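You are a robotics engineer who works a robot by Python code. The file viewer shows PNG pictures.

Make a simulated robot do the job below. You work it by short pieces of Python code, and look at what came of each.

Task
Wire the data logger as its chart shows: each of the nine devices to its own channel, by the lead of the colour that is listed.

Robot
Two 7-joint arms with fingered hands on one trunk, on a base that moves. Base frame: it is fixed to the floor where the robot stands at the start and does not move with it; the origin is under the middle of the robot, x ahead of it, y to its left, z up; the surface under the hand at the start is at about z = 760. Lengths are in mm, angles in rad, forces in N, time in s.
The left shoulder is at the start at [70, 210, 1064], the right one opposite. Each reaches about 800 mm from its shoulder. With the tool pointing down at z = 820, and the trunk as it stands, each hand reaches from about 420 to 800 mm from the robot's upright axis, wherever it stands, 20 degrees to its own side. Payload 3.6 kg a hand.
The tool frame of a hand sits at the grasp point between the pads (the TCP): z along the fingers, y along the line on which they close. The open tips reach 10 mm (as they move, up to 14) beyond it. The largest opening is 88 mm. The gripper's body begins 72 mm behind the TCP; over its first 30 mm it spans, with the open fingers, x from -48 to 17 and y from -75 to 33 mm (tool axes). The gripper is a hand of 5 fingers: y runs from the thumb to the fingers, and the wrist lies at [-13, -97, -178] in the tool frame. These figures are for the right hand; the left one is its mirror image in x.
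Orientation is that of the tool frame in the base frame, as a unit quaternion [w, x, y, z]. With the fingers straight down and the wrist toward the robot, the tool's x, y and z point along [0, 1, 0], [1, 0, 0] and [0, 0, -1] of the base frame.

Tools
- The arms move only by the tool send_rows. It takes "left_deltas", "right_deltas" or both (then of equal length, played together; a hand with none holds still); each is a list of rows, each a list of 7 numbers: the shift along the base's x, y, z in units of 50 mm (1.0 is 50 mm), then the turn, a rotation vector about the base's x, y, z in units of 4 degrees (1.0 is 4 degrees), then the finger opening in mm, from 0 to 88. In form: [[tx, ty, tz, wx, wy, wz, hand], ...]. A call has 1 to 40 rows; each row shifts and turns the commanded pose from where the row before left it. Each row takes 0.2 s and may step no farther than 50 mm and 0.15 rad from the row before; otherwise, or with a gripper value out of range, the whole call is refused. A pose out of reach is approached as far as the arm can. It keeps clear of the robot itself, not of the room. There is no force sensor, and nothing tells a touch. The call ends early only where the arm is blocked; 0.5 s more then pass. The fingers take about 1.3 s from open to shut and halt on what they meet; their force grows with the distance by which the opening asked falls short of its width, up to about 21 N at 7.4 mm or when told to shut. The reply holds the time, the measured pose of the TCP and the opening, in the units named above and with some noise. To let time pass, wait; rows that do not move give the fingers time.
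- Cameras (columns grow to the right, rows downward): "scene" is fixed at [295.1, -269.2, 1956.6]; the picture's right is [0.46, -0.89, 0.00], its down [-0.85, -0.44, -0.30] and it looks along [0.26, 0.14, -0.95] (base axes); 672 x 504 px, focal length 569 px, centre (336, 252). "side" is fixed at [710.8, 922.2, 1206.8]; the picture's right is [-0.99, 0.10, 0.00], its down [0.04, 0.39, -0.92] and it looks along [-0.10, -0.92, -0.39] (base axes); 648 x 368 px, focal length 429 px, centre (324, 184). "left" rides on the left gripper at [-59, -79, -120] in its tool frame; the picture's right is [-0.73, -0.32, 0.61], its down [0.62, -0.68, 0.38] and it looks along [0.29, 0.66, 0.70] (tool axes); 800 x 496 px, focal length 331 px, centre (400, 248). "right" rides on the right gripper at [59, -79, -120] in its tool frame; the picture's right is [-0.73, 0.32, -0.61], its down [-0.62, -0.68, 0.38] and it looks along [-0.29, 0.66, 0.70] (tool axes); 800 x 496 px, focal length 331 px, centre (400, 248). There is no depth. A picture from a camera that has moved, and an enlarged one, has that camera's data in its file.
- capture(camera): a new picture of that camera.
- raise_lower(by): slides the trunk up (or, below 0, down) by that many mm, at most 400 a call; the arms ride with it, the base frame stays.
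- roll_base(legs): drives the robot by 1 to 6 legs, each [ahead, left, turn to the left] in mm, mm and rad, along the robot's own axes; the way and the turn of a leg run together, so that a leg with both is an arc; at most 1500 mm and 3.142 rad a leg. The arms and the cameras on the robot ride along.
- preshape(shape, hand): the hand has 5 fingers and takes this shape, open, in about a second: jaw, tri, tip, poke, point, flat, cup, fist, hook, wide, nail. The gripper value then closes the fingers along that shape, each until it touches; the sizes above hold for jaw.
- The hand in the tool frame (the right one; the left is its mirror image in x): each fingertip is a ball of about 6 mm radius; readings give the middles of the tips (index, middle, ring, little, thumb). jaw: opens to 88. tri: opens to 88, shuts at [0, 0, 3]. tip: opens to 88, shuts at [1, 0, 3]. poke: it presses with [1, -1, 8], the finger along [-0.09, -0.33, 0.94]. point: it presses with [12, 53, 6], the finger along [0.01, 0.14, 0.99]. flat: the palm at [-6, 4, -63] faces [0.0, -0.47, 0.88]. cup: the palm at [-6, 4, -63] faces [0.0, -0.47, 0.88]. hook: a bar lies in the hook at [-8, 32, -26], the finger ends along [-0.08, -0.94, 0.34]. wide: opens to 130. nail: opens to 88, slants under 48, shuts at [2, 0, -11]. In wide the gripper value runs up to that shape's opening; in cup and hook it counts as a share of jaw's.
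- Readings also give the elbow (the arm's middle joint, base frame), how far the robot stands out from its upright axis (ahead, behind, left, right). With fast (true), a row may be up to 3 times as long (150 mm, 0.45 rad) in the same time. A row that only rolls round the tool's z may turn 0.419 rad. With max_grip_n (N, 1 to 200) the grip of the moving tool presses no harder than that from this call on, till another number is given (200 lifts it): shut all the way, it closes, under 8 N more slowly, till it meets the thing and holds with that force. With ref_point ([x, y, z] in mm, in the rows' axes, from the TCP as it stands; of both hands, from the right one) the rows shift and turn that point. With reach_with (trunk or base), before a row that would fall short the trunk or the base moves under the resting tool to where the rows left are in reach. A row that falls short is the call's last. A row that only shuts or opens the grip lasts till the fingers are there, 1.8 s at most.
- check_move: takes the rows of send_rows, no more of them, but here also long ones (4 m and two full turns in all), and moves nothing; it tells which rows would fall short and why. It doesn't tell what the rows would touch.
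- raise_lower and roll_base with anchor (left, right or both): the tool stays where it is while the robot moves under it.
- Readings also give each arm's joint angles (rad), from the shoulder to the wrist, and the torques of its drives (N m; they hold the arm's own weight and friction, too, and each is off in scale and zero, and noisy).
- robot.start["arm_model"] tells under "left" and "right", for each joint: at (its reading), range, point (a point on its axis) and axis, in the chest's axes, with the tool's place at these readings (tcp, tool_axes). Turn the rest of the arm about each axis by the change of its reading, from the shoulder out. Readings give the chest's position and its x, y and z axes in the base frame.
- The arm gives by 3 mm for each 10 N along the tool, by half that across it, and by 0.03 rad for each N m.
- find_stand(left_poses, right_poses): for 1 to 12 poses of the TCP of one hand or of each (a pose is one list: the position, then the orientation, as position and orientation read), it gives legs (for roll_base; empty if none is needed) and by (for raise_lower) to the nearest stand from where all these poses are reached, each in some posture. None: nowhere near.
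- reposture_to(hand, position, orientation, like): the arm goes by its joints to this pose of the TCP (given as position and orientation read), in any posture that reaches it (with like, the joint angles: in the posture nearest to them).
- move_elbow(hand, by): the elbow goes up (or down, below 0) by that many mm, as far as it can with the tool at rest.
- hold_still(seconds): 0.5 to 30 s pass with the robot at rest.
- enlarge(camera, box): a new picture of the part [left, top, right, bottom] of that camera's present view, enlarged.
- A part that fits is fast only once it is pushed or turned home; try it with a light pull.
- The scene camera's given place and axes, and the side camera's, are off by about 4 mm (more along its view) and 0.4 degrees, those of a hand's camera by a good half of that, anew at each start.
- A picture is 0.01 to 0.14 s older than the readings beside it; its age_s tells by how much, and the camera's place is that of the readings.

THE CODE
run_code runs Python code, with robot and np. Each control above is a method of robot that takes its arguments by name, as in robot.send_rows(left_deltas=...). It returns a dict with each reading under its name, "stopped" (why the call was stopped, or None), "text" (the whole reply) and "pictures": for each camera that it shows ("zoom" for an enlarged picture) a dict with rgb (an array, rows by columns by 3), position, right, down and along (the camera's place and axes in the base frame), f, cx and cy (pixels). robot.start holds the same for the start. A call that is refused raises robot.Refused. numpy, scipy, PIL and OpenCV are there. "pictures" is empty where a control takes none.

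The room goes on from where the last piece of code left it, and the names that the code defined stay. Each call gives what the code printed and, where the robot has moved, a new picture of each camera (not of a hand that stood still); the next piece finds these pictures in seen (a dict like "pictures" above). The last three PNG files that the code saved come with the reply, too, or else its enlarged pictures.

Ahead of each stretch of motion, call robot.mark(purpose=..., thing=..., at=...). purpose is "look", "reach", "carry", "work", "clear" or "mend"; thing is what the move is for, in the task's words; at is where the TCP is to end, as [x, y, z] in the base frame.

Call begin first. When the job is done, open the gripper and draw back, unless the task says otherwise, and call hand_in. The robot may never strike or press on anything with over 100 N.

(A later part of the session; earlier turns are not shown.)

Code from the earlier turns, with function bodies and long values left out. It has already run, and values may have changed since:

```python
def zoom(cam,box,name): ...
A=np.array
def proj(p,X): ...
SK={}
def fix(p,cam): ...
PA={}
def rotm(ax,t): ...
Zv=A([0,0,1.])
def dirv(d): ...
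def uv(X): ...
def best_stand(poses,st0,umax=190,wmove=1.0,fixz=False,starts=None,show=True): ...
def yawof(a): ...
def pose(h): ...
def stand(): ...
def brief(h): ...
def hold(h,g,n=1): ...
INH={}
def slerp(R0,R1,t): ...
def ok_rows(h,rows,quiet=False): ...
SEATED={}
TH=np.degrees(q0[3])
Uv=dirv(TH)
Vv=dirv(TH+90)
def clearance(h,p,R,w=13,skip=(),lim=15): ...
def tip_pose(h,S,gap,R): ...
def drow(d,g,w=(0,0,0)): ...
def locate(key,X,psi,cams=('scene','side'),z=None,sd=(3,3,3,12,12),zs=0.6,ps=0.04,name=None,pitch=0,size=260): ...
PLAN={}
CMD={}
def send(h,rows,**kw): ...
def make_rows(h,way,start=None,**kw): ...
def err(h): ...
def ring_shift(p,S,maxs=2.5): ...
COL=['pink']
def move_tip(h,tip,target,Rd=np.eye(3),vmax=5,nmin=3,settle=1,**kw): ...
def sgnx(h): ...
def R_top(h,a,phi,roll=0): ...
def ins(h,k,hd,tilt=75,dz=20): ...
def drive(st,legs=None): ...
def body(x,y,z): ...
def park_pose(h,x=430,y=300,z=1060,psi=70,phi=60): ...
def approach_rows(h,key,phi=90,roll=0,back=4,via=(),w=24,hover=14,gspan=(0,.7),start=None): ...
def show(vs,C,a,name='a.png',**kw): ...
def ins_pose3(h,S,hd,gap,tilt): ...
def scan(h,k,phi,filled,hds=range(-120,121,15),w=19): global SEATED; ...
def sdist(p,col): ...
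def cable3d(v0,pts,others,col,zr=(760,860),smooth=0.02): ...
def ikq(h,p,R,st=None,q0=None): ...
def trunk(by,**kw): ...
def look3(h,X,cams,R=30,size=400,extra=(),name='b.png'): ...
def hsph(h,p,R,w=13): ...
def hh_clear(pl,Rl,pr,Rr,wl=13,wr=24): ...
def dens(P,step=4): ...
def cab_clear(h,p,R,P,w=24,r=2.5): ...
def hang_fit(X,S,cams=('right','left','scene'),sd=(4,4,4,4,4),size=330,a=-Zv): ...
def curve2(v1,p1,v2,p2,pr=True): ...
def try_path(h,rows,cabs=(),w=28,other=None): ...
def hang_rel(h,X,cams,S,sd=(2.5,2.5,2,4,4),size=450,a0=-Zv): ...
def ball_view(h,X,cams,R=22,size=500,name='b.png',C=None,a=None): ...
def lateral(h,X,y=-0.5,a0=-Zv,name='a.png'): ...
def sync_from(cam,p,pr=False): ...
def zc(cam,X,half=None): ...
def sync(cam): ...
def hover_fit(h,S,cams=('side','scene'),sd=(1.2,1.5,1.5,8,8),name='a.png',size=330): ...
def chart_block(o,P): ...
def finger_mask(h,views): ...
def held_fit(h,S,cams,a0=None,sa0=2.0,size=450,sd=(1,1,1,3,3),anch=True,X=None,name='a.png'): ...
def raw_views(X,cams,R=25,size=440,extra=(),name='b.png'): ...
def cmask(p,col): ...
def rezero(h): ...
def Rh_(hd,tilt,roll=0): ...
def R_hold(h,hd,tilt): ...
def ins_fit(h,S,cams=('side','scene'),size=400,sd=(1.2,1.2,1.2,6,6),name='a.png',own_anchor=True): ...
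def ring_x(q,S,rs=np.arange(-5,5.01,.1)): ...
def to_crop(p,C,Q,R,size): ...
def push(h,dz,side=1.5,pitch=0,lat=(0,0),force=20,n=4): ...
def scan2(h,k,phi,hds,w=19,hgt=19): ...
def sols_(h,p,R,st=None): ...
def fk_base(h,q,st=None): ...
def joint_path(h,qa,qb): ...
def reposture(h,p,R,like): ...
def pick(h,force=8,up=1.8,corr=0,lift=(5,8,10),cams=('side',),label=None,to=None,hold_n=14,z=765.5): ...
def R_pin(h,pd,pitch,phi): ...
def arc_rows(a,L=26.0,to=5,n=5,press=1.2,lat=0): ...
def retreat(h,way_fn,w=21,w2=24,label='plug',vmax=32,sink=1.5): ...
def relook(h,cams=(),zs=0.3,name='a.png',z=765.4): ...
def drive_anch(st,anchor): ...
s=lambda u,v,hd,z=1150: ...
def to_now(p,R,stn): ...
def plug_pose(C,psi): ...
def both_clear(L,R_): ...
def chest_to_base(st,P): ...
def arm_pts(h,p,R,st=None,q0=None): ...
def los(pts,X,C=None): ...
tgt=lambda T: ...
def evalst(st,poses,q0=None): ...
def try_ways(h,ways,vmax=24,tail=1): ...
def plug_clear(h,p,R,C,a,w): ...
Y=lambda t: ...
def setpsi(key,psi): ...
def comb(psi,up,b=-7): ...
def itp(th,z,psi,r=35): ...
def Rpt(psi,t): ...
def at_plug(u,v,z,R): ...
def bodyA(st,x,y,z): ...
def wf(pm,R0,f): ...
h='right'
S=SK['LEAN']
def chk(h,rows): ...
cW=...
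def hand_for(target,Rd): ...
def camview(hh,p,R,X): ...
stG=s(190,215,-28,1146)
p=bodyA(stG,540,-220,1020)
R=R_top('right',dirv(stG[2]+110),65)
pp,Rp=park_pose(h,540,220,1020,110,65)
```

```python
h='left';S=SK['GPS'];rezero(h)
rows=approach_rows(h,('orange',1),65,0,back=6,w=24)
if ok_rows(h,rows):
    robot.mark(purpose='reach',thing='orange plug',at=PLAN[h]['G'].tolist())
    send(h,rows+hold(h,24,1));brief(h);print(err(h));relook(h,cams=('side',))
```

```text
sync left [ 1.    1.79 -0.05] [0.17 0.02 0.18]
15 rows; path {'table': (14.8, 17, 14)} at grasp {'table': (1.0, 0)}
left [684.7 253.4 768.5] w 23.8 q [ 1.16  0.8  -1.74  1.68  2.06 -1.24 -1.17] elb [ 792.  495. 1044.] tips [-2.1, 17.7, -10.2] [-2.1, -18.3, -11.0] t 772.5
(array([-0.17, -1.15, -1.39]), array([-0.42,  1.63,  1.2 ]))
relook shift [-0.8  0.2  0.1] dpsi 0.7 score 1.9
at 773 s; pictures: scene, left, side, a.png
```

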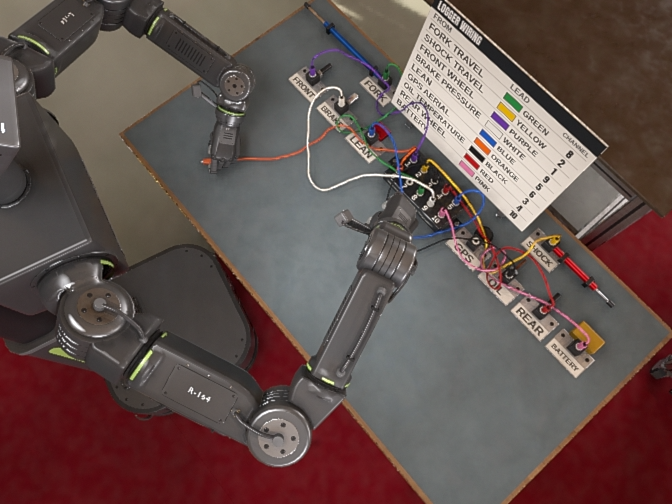

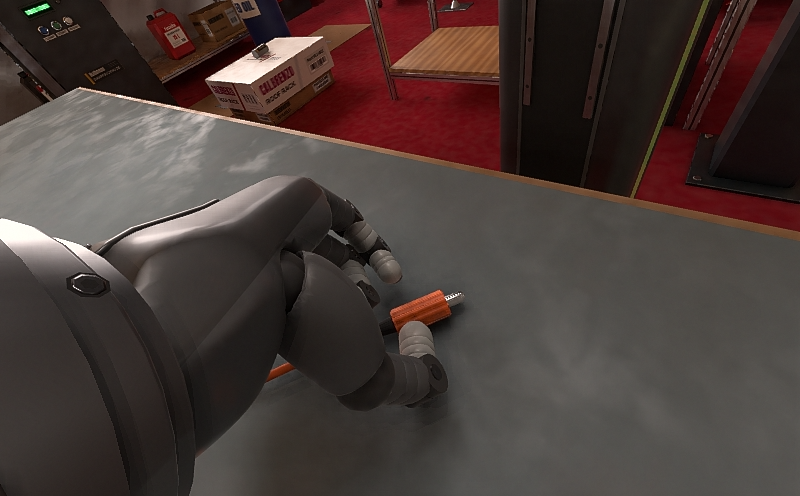

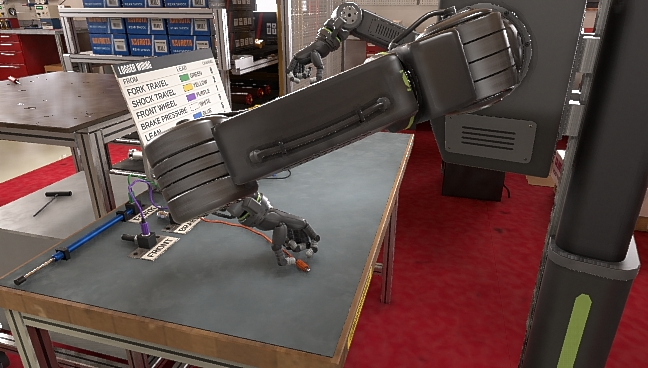

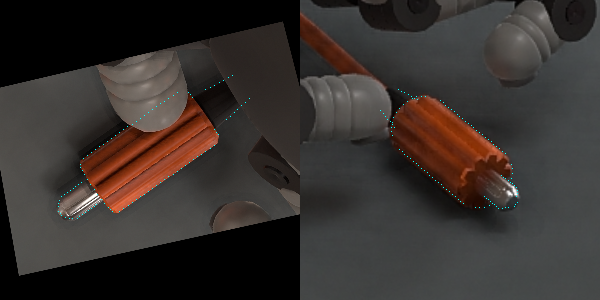

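```python
out=pick(h,label='orange plug',to='GPS',up=0.6,hold_n=15)
_=raw_views(out[0],['left','side','scene'],R=40,size=400)
```

```text
sync left [0. 0. 0.] [-0.  0.  0.]
closed err [-0.14  0.7   1.11] z [767.2 768.2] dF [-0.6 -0.5  1.3]
left [684.2 255.6 756.2] w 8.1 q [ 1.13  0.79 -1.74  1.66  2.05 -1.22 -1.19] elb [ 789.  495. 1039.] tips [-3.3, 7.6, -10.4] [-2.3, -13.1, -12.6] t 775.4
c [-7.26 -3.52 -8.35] phi 64.8 ay -4.9 along 5.32 out 0.88 score 1.58
at 777 s; pictures: scene, left, side, a.png, b.png
```

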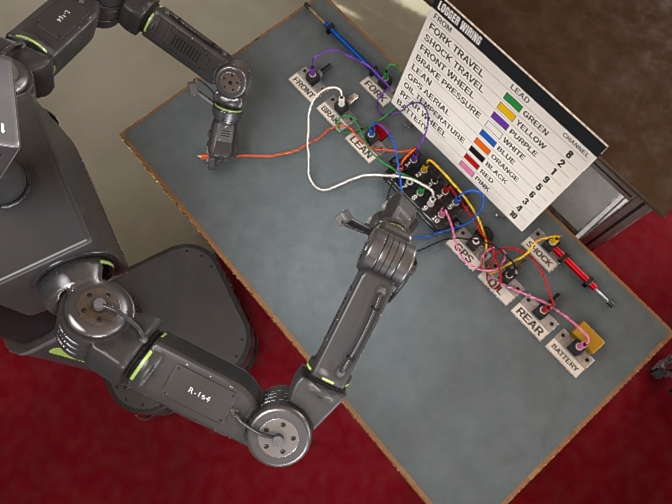

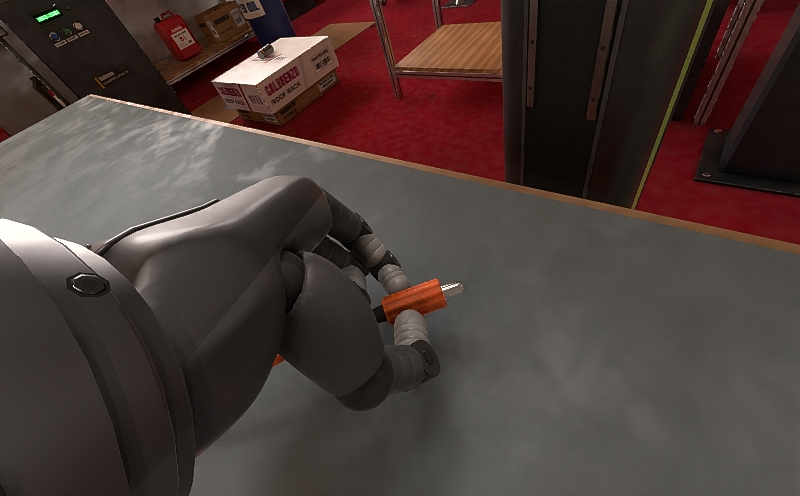

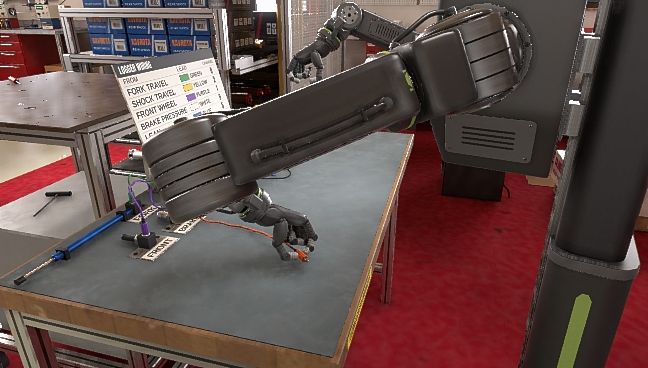

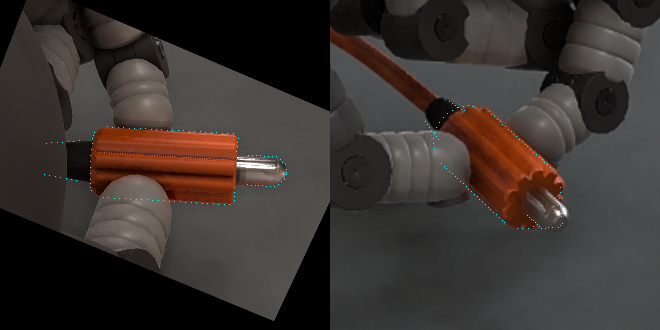

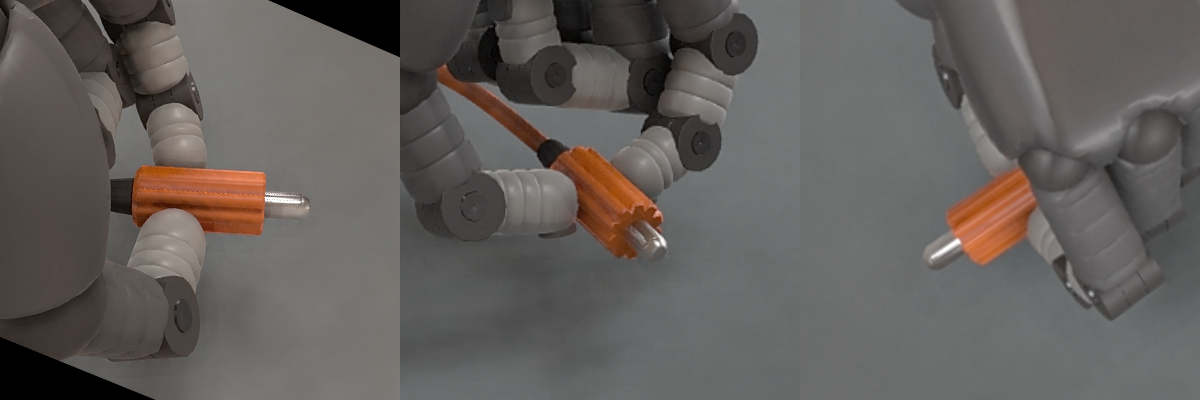

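```python
c,at=INH[h]
way=[at_plug(546,435,796,Rpt(168,0)),at_plug(552,365,798,Rpt(200,0))]
rows=make_rows(h,way,vmax=24);try_path(h,rows,[cW],10)
if ok_rows(h,rows):
    robot.mark(purpose='carry',thing='orange plug',at=(S+Zv*25).tolist())
    send(h,rows);drive(stG);rezero(h);brief(h)
    C,a=held_fit(h,None,('side',),size=330);print(uv(C),yawof(a)-TH)
```

```text
cables [(85.3, 13)] hands 310.2 {}
stand [188.9 209.2] -27.7 1149.1 [array([ 1.77,  2.23, -0.76]), array([ 1.96,  1.25, -0.6 ])]
sync left [0.07 2.19 1.1 ] [0.11 0.15 0.1 ]
left [ 520.  -134.5  787.7] w 6.3 q [ 1.23  0.8  -1.86  1.97  1.44 -0.43  0.22] elb [ 750.  173. 1056.] tips [-3.0, 7.8, -9.6] [-3.0, -13.1, -12.6] t 782.2
c [-7.06 -1.89 -7.41] phi 64.6 ay 2.5 along 5.28 out 1.59 score 1.65
[529.5  69.5 797.2] 188.74340115062563
at 783 s; pictures: scene, right, left, side, a.png
```

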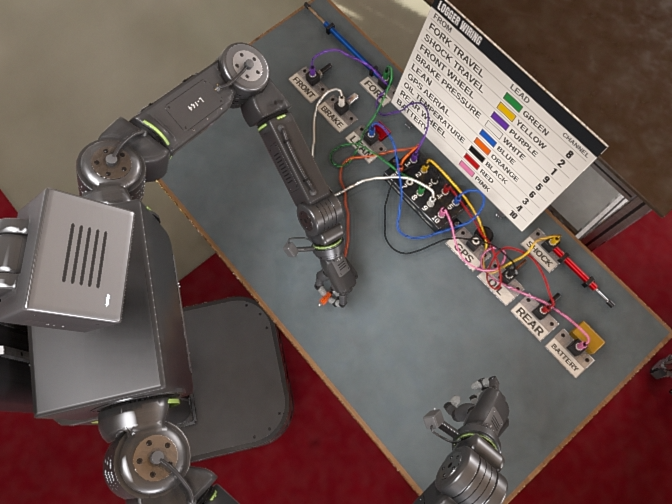

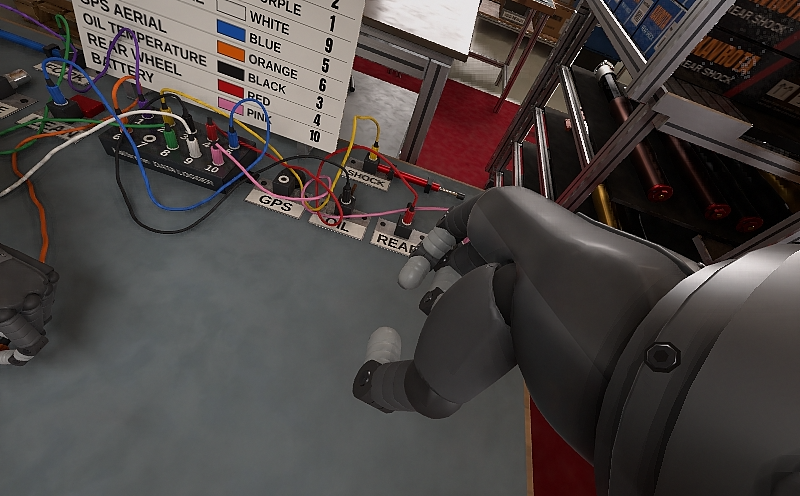

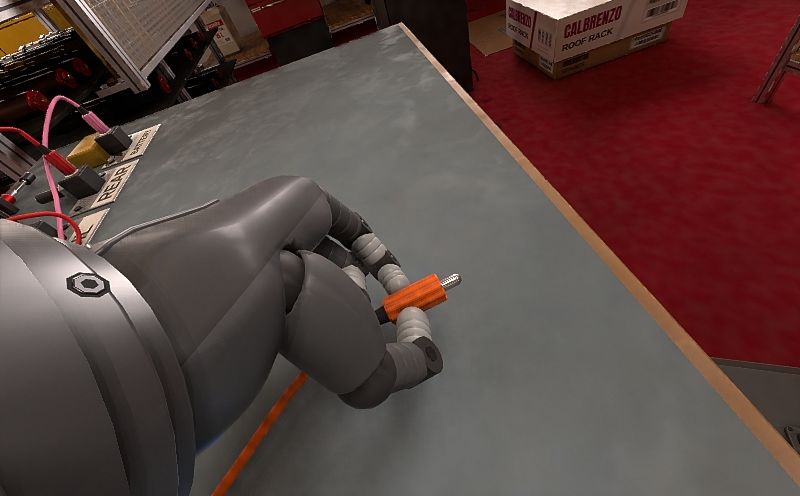

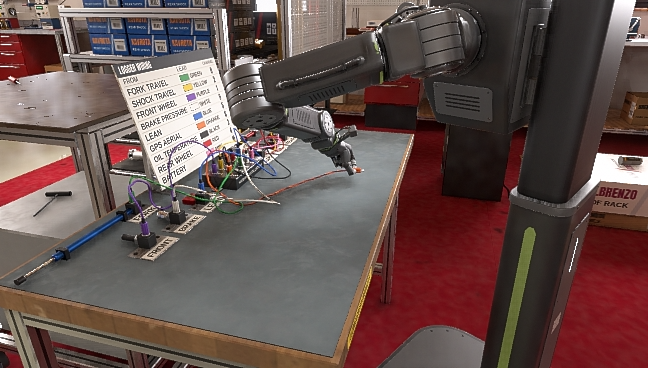

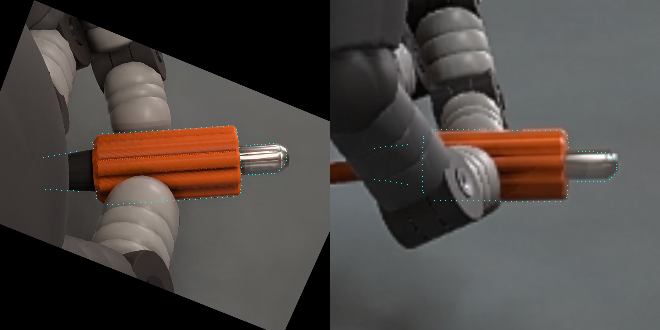

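```python
zoom('scene',[310,55,470,255],'a')
zs=fix(zoom('scene',[430,190,540,295],'b'),'scene');zr=zoom('right',[205,120,365,240],'c');sync_from('right',zr);zr=fix(zr,'right')
```

```text
at 783 s; pictures: a.png, b.png, c.png
```

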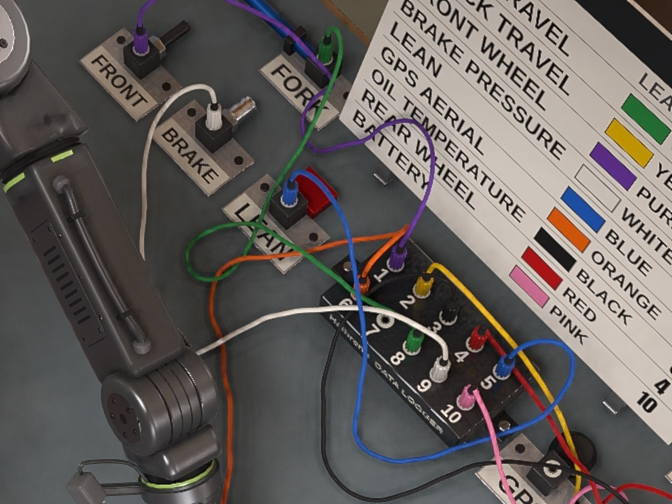

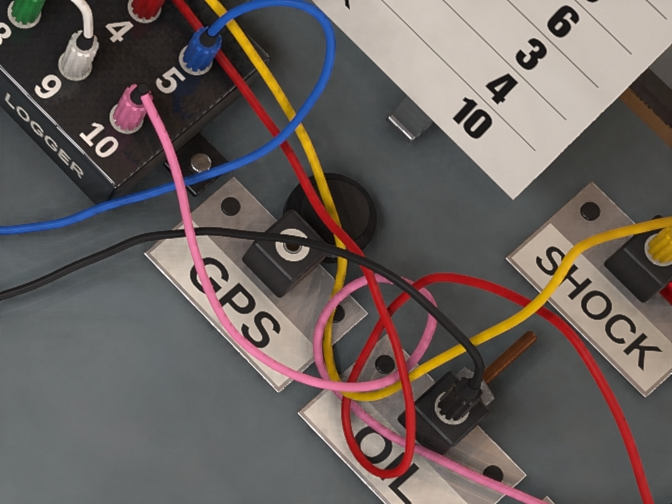

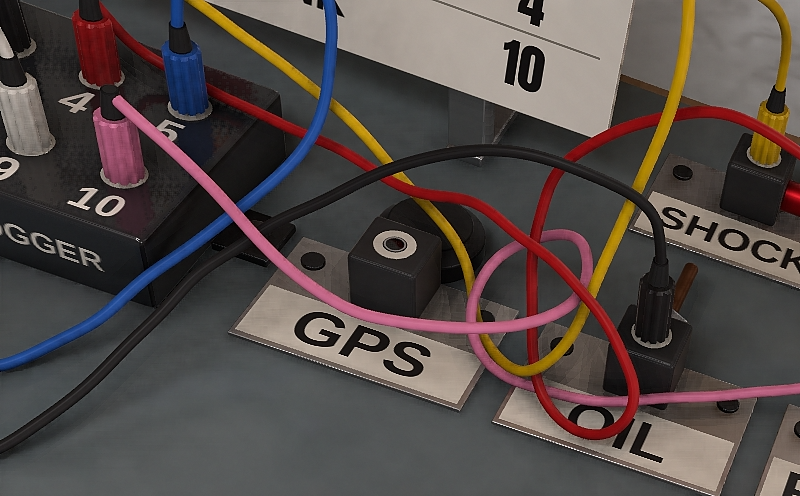

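```python
o,sc_=ring_shift(zr,S,3.5);print('ring right',uv(o),sc_,'proj',proj(zr,S),proj(zs,S))
zr2=dict(zr,position=zr['position']-o) if sc_>0.25 else zr
print(proj(zr2,S),uv(S))
print('black');cK=curve2(zs,[(478,365),(460,325),(420,288),(375,265),(330,250),(285,240),(240,233),(195,231),(150,236),(100,253),(50,277),(0,296)],
   zr2,[(660,255),(655,215),(625,185),(570,160),(510,150),(450,153),(400,167),(350,188),(300,210),(250,235),(200,270),(150,320),(100,370),(50,415),(0,448)])
print('pink');cP=curve2(zs,[(150,103),(170,145),(185,200),(198,260),(220,310),(260,355),(310,381),(360,386),(405,372),(432,335),(428,300)],
   zr2,[(120,103),(165,140),(215,190),(265,245),(310,285),(360,313),(430,326),(500,327),(555,313),(585,280),(583,245)])
print('red');cR=curve2(zs,[(180,10),(235,75),(285,145),(315,200),(345,240),(370,280),(395,335),(410,400),(405,455)],
   zr2,[(112,25),(150,55),(220,100),(290,128),(350,155),(410,190),(470,200),(520,235),(570,275),(615,330),(635,385),(625,420)])
print('blue');cB=curve2(zs,[(215,25),(260,3),(315,15),(330,60),(305,115),(250,157),(180,183),(110,205),(50,224),(0,229)],
   zr2,[(178,20),(178,0),(330,0),(330,60),(320,120),(285,170),(225,218),(160,268),(100,320),(40,350),(0,365)])
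```

```text
ring right [ 1.1 -1.   0.6] 1.3356543 proj [390.20164762 246.70371337] [292.28124668 244.67559376]
[394.20753137 244.48865144] [860.3 -46.2 787.1]
black
[[858, -140, 844], [863, -123, 848], [862, -100, 850], [855, -81, 848], [848, -63, 842], [841, -46, 831], [833, -30, 820], [823, -15, 810], [810, -3, 799], [792, 8, 785], [770, 15, 776], [750, 25, 767]] res [0.  0.1 0.1 0.1 0.3 0.  0.2 0.  0.3 0.2 0.3 0.3]
pink
[[844, 39, 822], [841, 20, 814], [829, -2, 810], [813, -26, 812], [805, -49, 810], [804, -75, 811], [812, -98, 812], [828, -113, 809], [845, -122, 814], [868, -118, 809], [886, -105, 792]] res [0.1 0.2 0.1 0.1 0.2 0.1 0.1 0.1 0.1 2.6 4.9]
red
[[891, 65, 810], [895, 28, 795], [886, -11, 799], [876, -39, 802], [870, -62, 810], [864, -82, 813], [855, -107, 811], [840, -132, 809], [821, -148, 808]] res [0.1 0.3 0.1 0.1 0.3 0.2 0.1 0.1 0.2]
blue
[[889, 46, 830], [914, 41, 826], [928, 21, 826], [912, 0, 839], [888, -11, 833], [867, -6, 806], [841, 7, 792], [814, 22, 778], [791, 35, 768], [774, 49, 762]] res [0.  0.3 0.1 0.6 0.5 0.1 0.  0.3 0.1 0.2]
at 783 s; pictures: none, as the robot has not moved
```

```python
hd=-4;Ri=R_hold(h,hd,67);c,at=INH[h]
Gi=tip_pose(h,S,11,Ri)
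way=[at_plug(600,0,830,Rpt(210,10)),at_plug(700,-52,880,Rpt(210,45)),at_plug(795,-58,898,Rpt(188,80)),(Gi+Zv*58-Uv*3,Ri),(Gi+Zv*35,Ri)]
rows=make_rows(h,way,vmax=22)+make_rows(h,[(Gi,Ri)],start=way[-1],vmax=10)+hold(h,0,2);print(len(rows));try_path(h,rows,[cK,cP,cR,cB[3:]],10)
print(clearance(h,Gi-Zv*24,Ri,10))
if ok_rows(h,rows):
    robot.mark(purpose='carry',thing='orange plug',at=Gi.tolist())
    send(h,rows);brief(h)
    d,a=ins_fit(h,S,cams=('side',))
    _=raw_views(S+Zv*16,['left','side','right'],R=40,size=420,extra=[S])
```

```text
31
cables [(-7.1, 1), (19.2, 3), (11.2, 0), (18.2, 18)] hands 183.0 {}
{'GPS': (8.3, 0)}
left [ 789.2 -371.   823.6] w 6.6 q [ 1.28  0.34 -1.89  1.14 -0.21 -0.52  0.62] elb [ 702.   44. 1048.] tips [-3.0, 7.8, -9.6] [-2.6, -11.7, -12.0] t 789.9
own ring [ 0.9  1.3 -0.4] 1.04;  ring side [-0.2  0.  -0.4] 0.19;
c [-7.97 -1.64 -8.07] phi 75.1 ay 4.0 along 5.7 out 1.31 score 1.59
tip-socket [-6.61 -4.49 10.51] tilt [-11.3  -2.1]
at 791 s; pictures: scene, left, side, a.png, b.png
```

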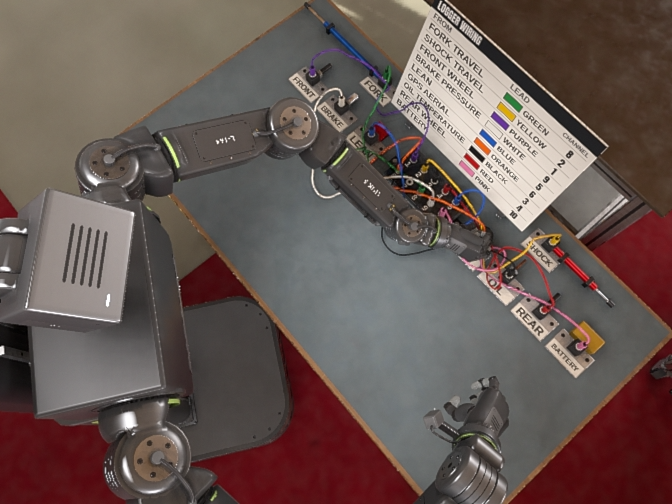

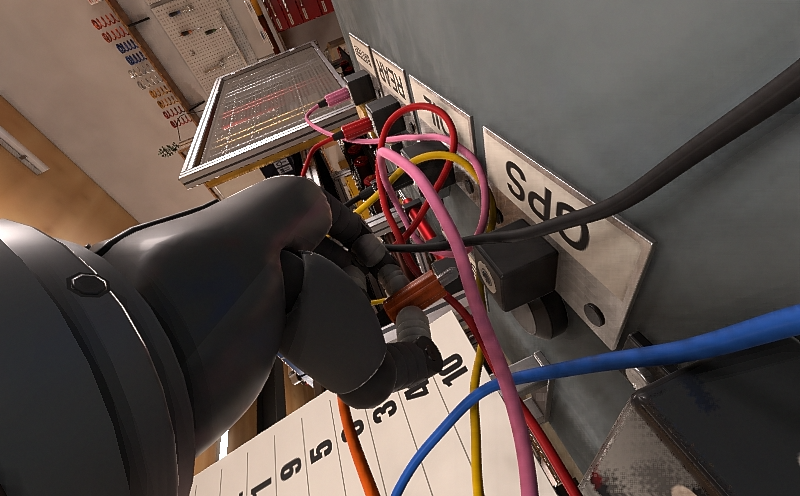

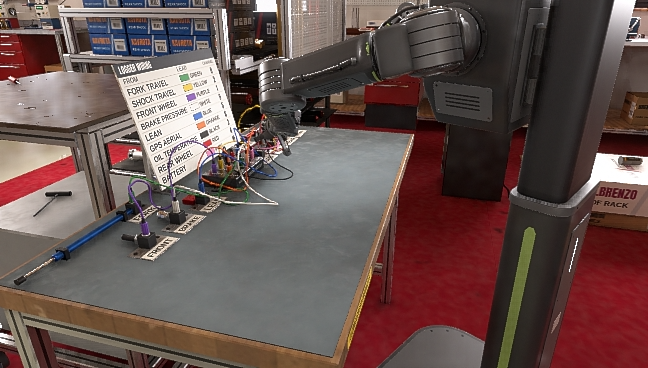

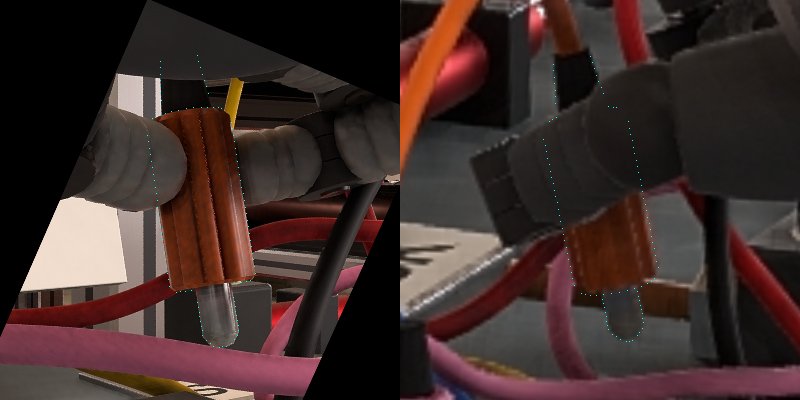

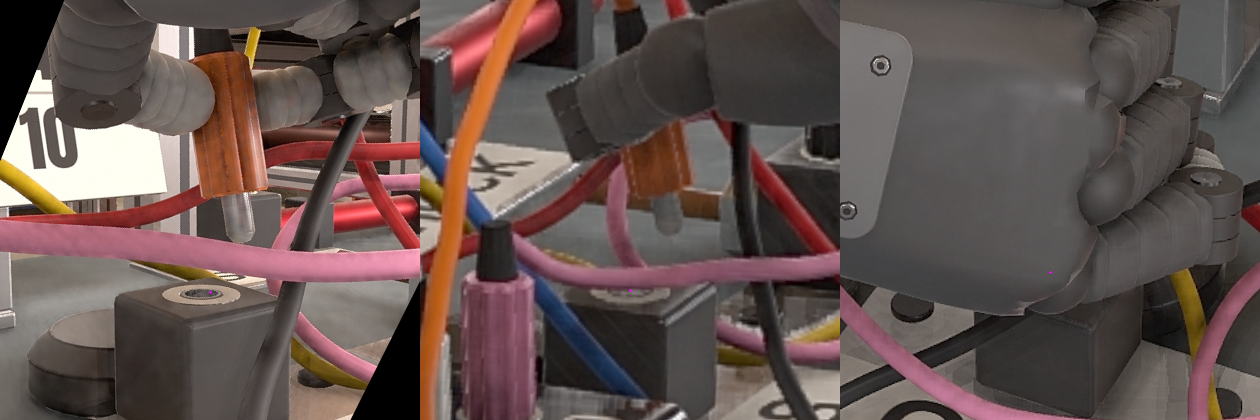

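```python
robot.mark(purpose='work',thing='orange plug into GPS',at=(pose(h)[0]+Uv*5+Vv*4-Zv*22).tolist())
Rd=rotm(Uv,np.radians(2.0))@rotm(-Vv,np.radians(3.5));print(np.round(np.degrees([(Rd@a)@Uv,(Rd@a)@Vv]),1))
p0,R0=CMD[h];pm=pose(h)[0];pf=S-Zv*12+Rd@(pm-(S+d));print(clearance(h,pf,Rd@R0,10),uv(hsph(h,pf,Rd@R0,10)[27,:3]))
move_tip(h,S+d,S+Zv*2.2,Rd,settle=2,vmax=4);brief(h)
d,a=ins_fit(h,S,cams=('side',))
_=raw_views(S+Zv*12,['left','side'],R=26,size=600,extra=[S])
```

```text
[-7.9 -0.1]
{'GPS': (8.9, 0)} [738.2  49.2 795.7]
left [ 793.6 -369.4  815.1] w 6.6 q [ 1.25  0.33 -1.89  1.1  -0.27 -0.54  0.62] elb [ 696.   44. 1043.] tips [-3.0, 7.8, -9.6] [-2.6, -11.7, -12.0] t 792.0
own ring [ 0.8  1.1 -0.4] 0.9;  ring side [-0.2  0.  -0.2] 0.24;
c [-7.43 -0.88 -6.8 ] phi 73.0 ay 4.6 along 5.66 out 2.46 score 1.42
tip-socket [ 0.6  -0.22  1.77] tilt [-5.7 -0.9]
at 792 s; pictures: scene, left, side, a.png, b.png
```

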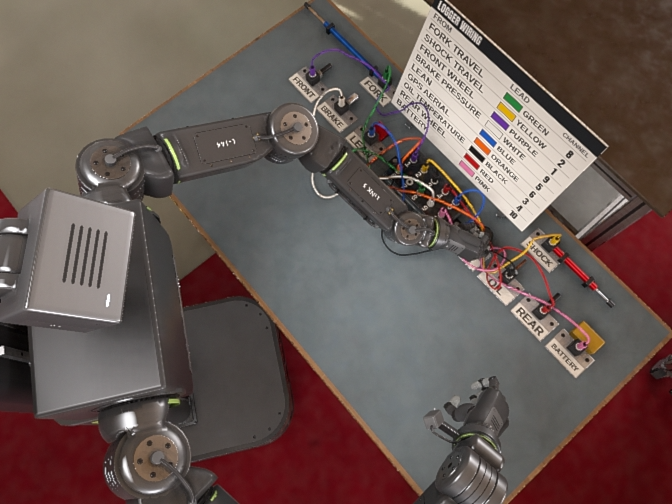

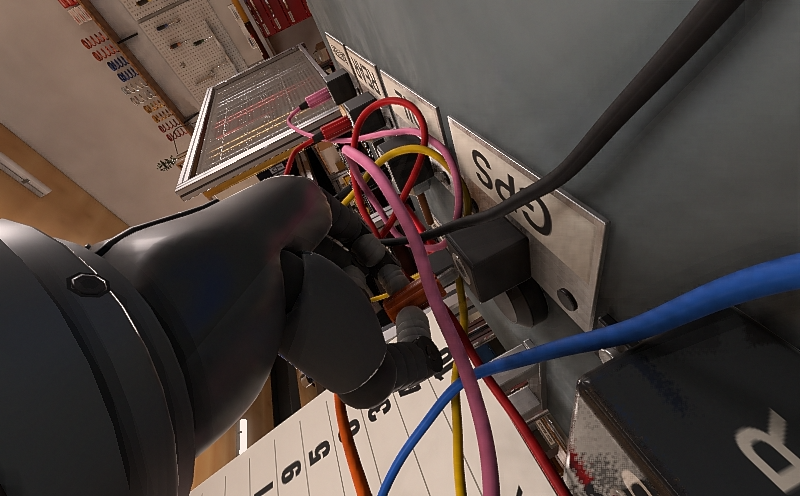

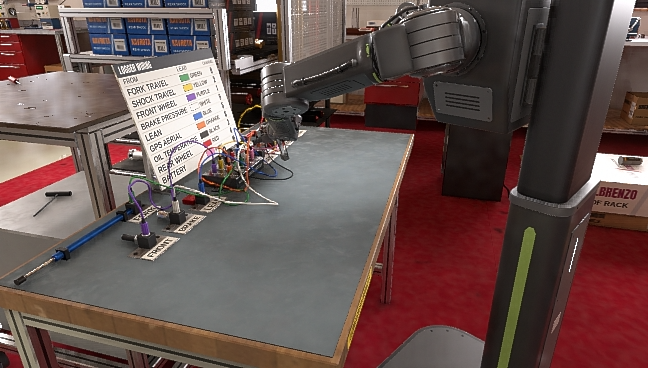

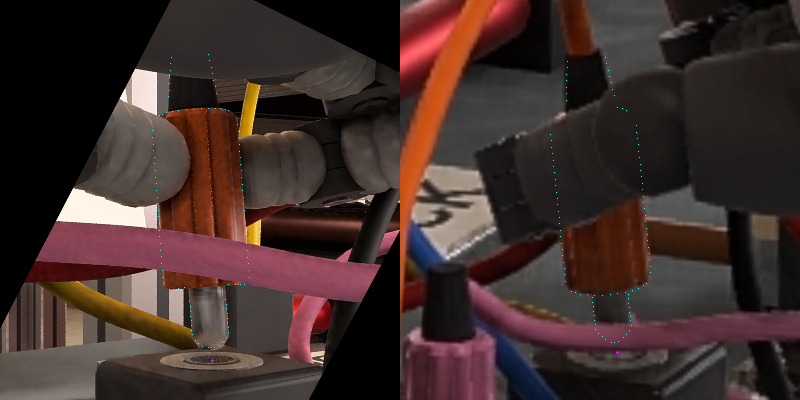

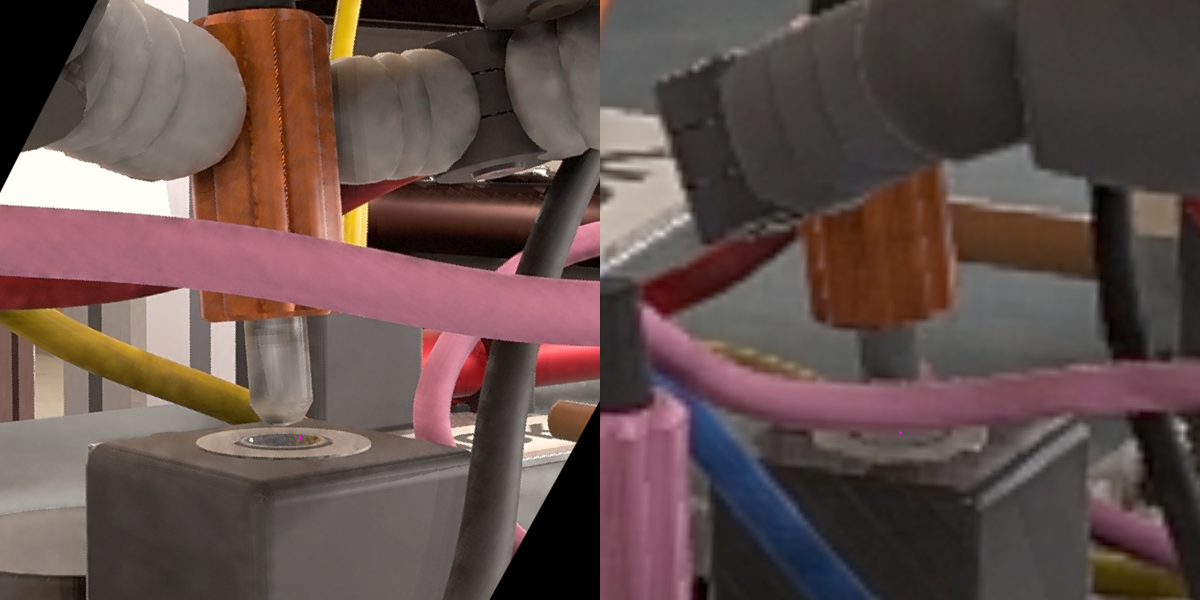

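```python
Rd=rotm(-Vv,np.radians(3.0))
move_tip(h,S+d,S+Zv*0.8,Rd,settle=0,vmax=4)
send(h,[drow(-Zv*1.9,0)]*2+hold(h,0,2));brief(h)
d,a=ins_fit(h,S,cams=('side',))
_=raw_views(S+Zv*14,['left','side'],R=28,size=620,extra=[S,S+Zv*26,S+Zv*30])
```

```text
left [ 792.  -367.6  810.4] w 5.7 q [ 1.22  0.32 -1.87  1.09 -0.37 -0.58  0.64] elb [ 693.   46. 1034.] tips [-3.0, 7.8, -9.6] [-1.6, -12.1, -11.1] t 794.9
own ring [1.  1.3 0. ] 0.67;  ring side [ 0.1  0.1 -0.1] 0.25;
c [-6.79 -0.87 -7.31] phi 71.9 ay 3.7 along 5.29 out 1.49 score 1.58
tip-socket [ 0.64 -0.31 -1.62] tilt [-1.5 -0.2]
at 795 s; pictures: scene, left, side, a.png, b.png
```

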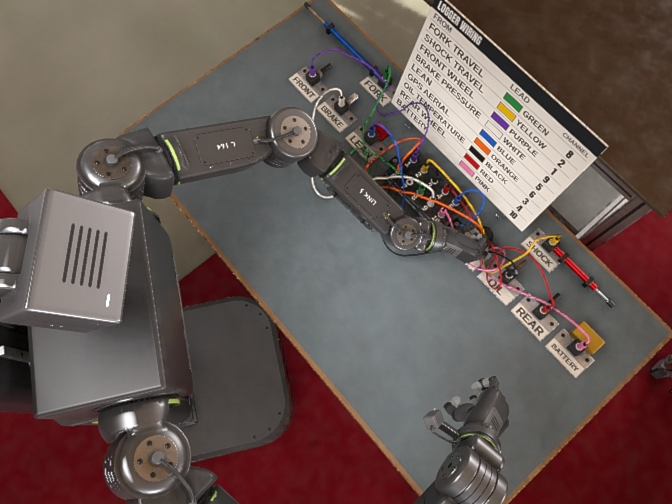

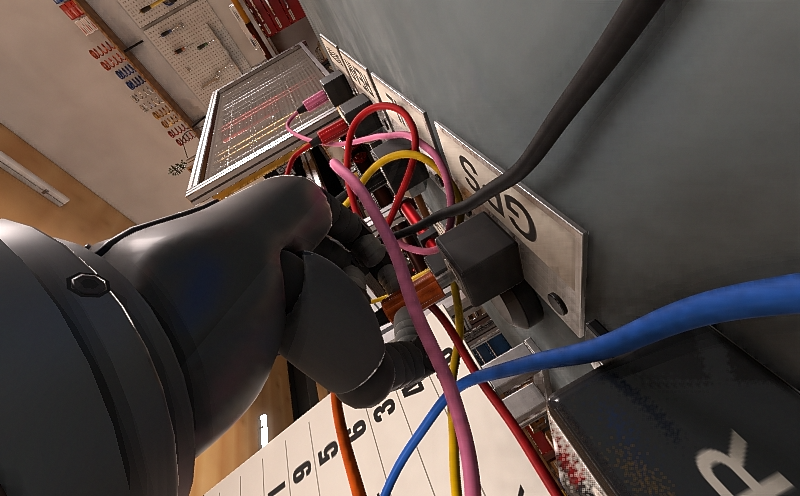

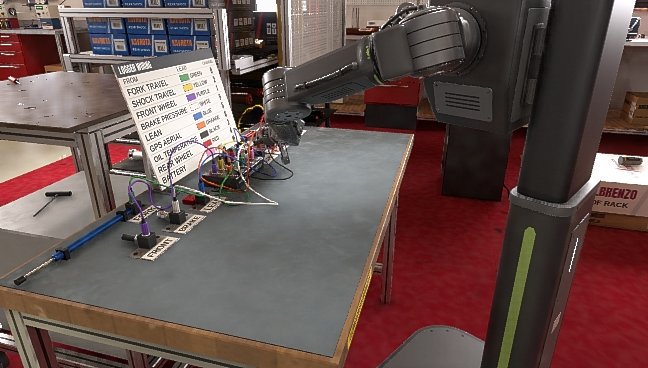

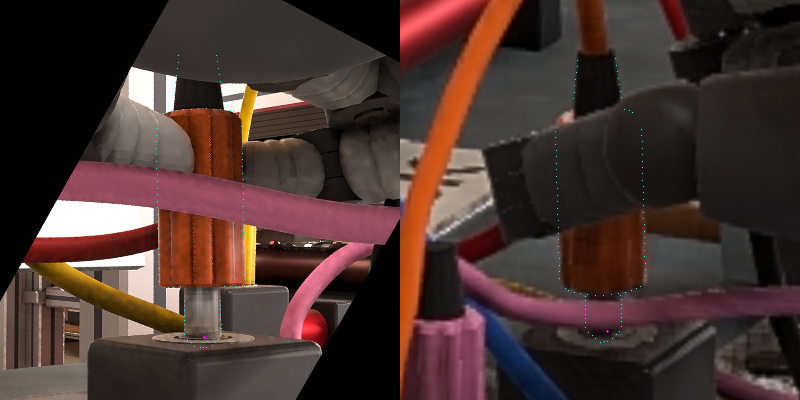

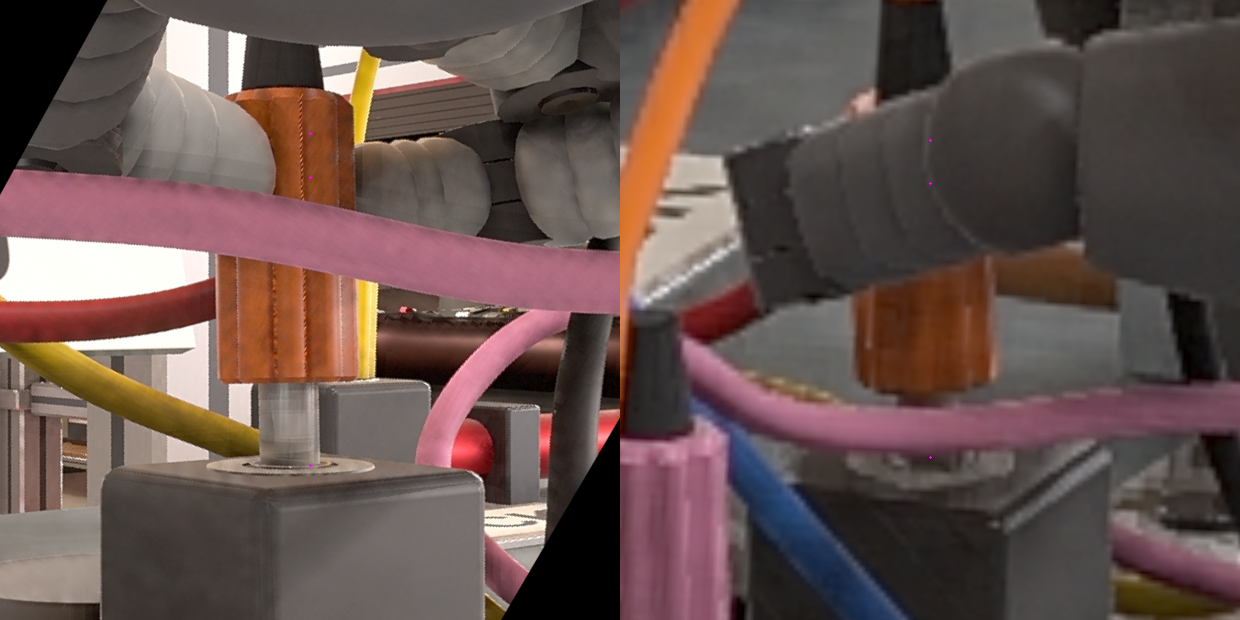

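```python
p0,R0=CMD[h];print('camera low point at the end',uv(hsph(h,pose(h)[0]-Zv*12,R0,10)[27,:3]))
push(h,9.5,side=0,lat=(-0.5,0.7),n=5,force=17)
brief(h)
_=raw_views(S+Zv*14,['left','side'],R=28,size=620,extra=[S,S+Zv*26,S+Zv*30])
```

```text
camera low point at the end [735.7  50.  787.1]
dF [-6.5  3.3 13.1] [-2.26 -3.11  5.79]
left [ 791.6 -367.8  807.9] w 6.1 q [ 1.22  0.3  -1.9   1.06 -0.39 -0.57  0.69] elb [ 692.   38. 1035.] tips [-3.0, 7.8, -9.6] [-0.7, -10.7, -12.7] t 796.5
at 797 s; pictures: scene, left, side, b.png
```

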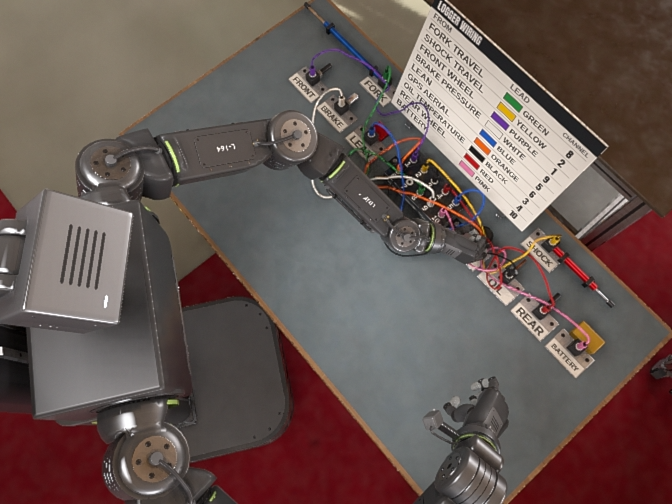

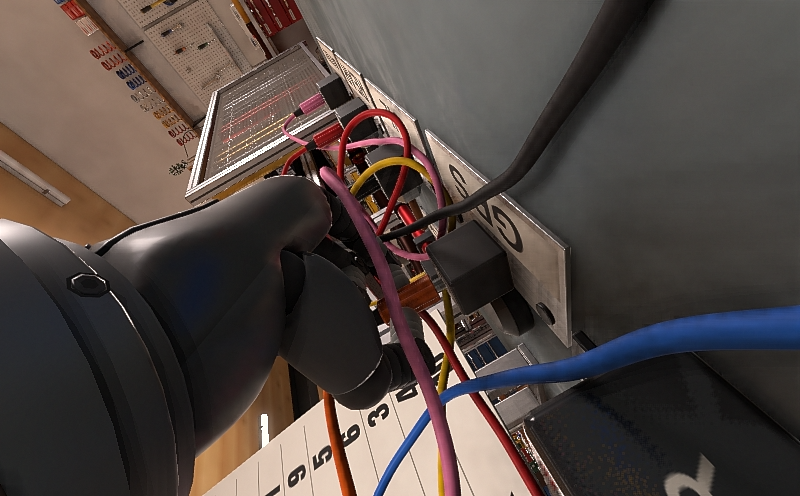

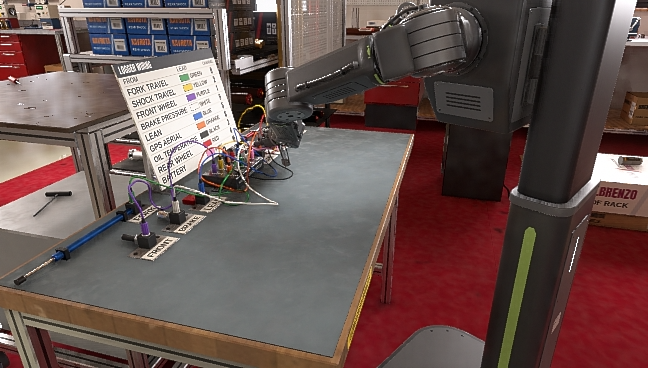

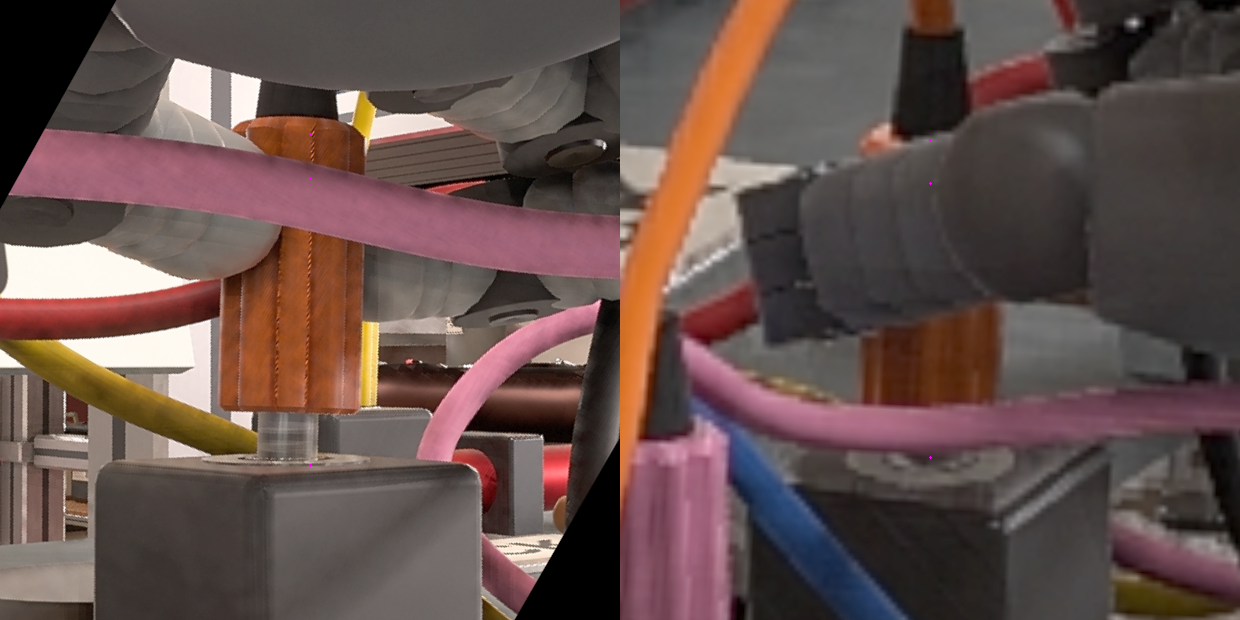

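```python
push(h,6.0,side=0,lat=(0.9,1.4),n=4,force=18)
brief(h)
_=raw_views(S+Zv*14,['left','side'],R=28,size=620,extra=[S,S+Zv*26,S+Zv*30])
```

```text
dF [-1.2  0.8  2. ] [-4.42 -4.48  5.69]
left [ 790.8 -368.2  801.8] w 6.0 q [ 1.2   0.3  -1.89  1.04 -0.42 -0.56  0.7 ] elb [ 688.   41. 1028.] tips [-3.0, 7.8, -9.6] [-0.5, -11.4, -12.7] t 797.8
at 798 s; pictures: scene, left, side, b.png
```

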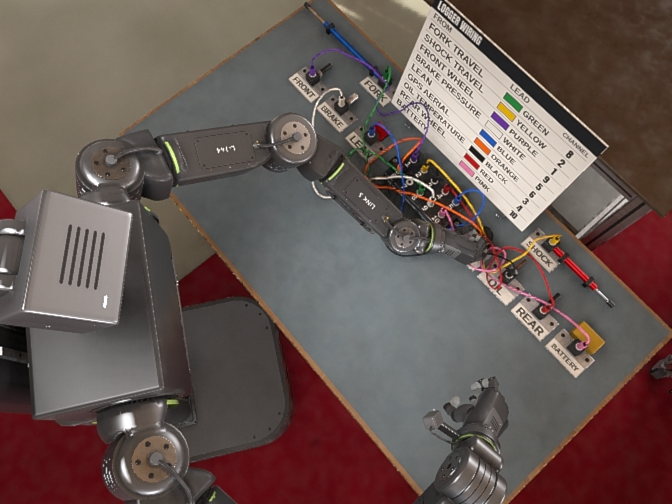

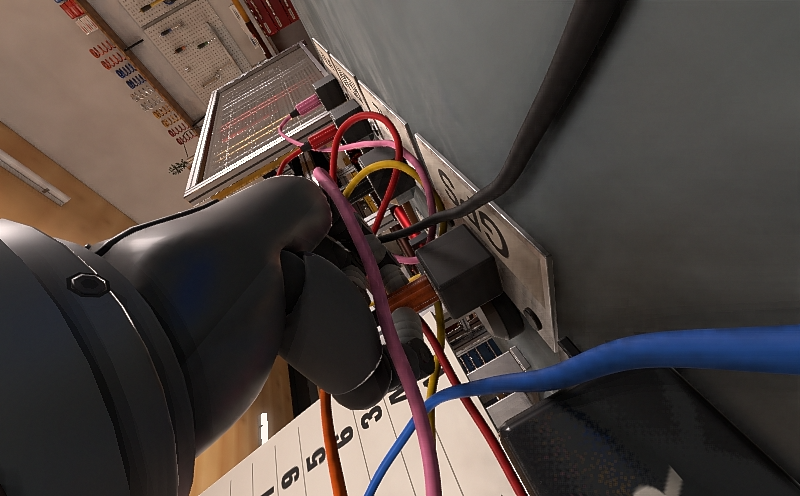

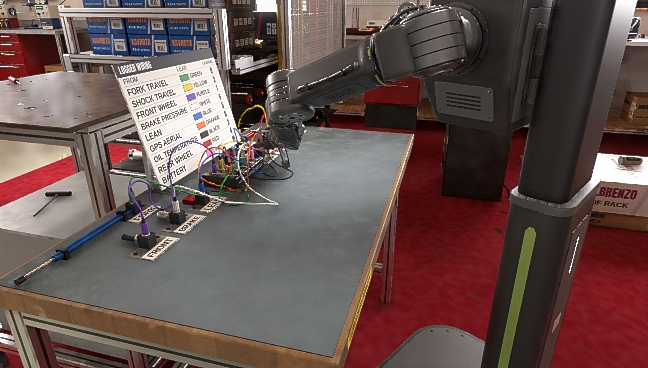

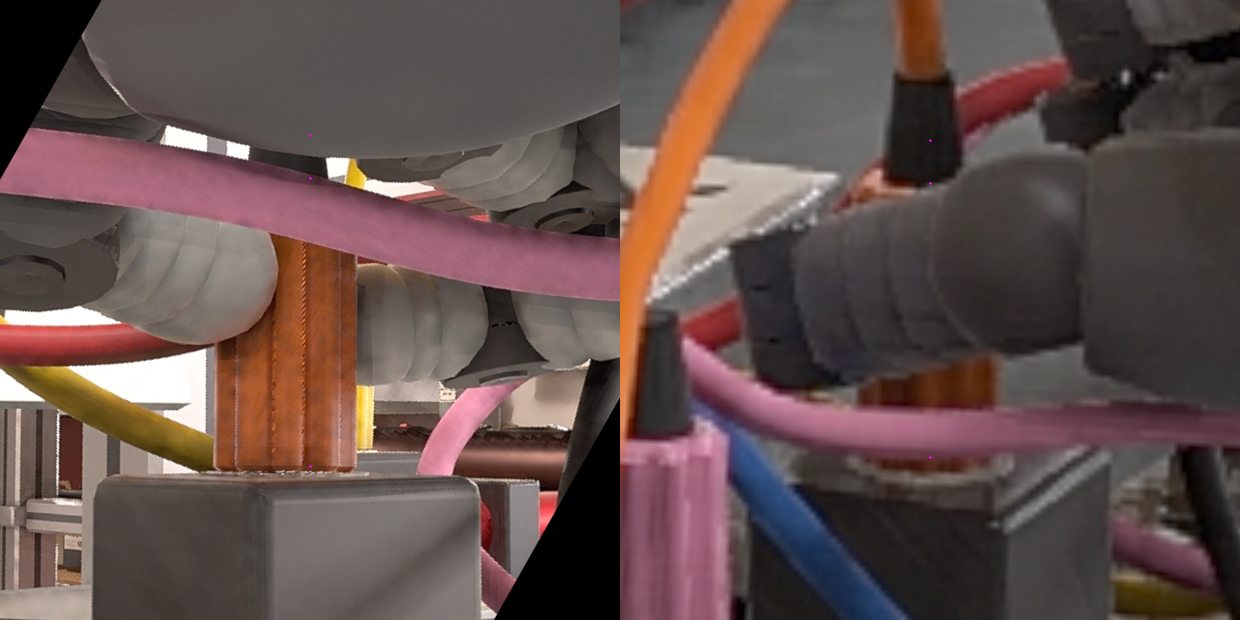

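```python
SEATED['GPS']='orange'
pp,Rp=park_pose(h,380,170,1090,75,60);print(uv(pp),[camview(h,pp,Rp,SK[k])[0] for k in('1','10','GPS','LEAN','BRAKE','OIL')])
ok=retreat(h,lambda pm,R0,f:[(pm-f*16+Zv*11,R0),(pm-f*32+Zv*48,R0),(pm-f*65+Zv*120,slerp(R0,Rp,.2)),(pp,Rp)],w=20,w2=45,label='orange plug in GPS',sink=0.5,vmax=28)
```

```text
[ 604.3  183.3 1090. ] [array([345., 278.]), array([427., 254.]), array([464., 226.]), array([289., 329.]), array([223., 368.]), array([507., 200.])]
24 {'GPS': (12.3, 0, 0), 'plugGPS': (4.9, 0, 0)}
left hand would fall short: row 22, 23, 24 (row 22: joint 4 at its end (1 is at the shoulder); short by 12.0 mm and 0.035 rad; the last pose is in reach with the trunk moved by -100.0 mm; with reach_with the robot looks for a place from which the rows are in reach)
left fingertips at the last pose, as now bent (base frame): [[635.0, -60.0, 1100.0], [643.0, -30.0, 1129.0], [648.0, -16.0, 1126.0], [653.0, -7.0, 1125.0], [621.0, -46.0, 1101.0]]
at 798 s; pictures: scene, side
```

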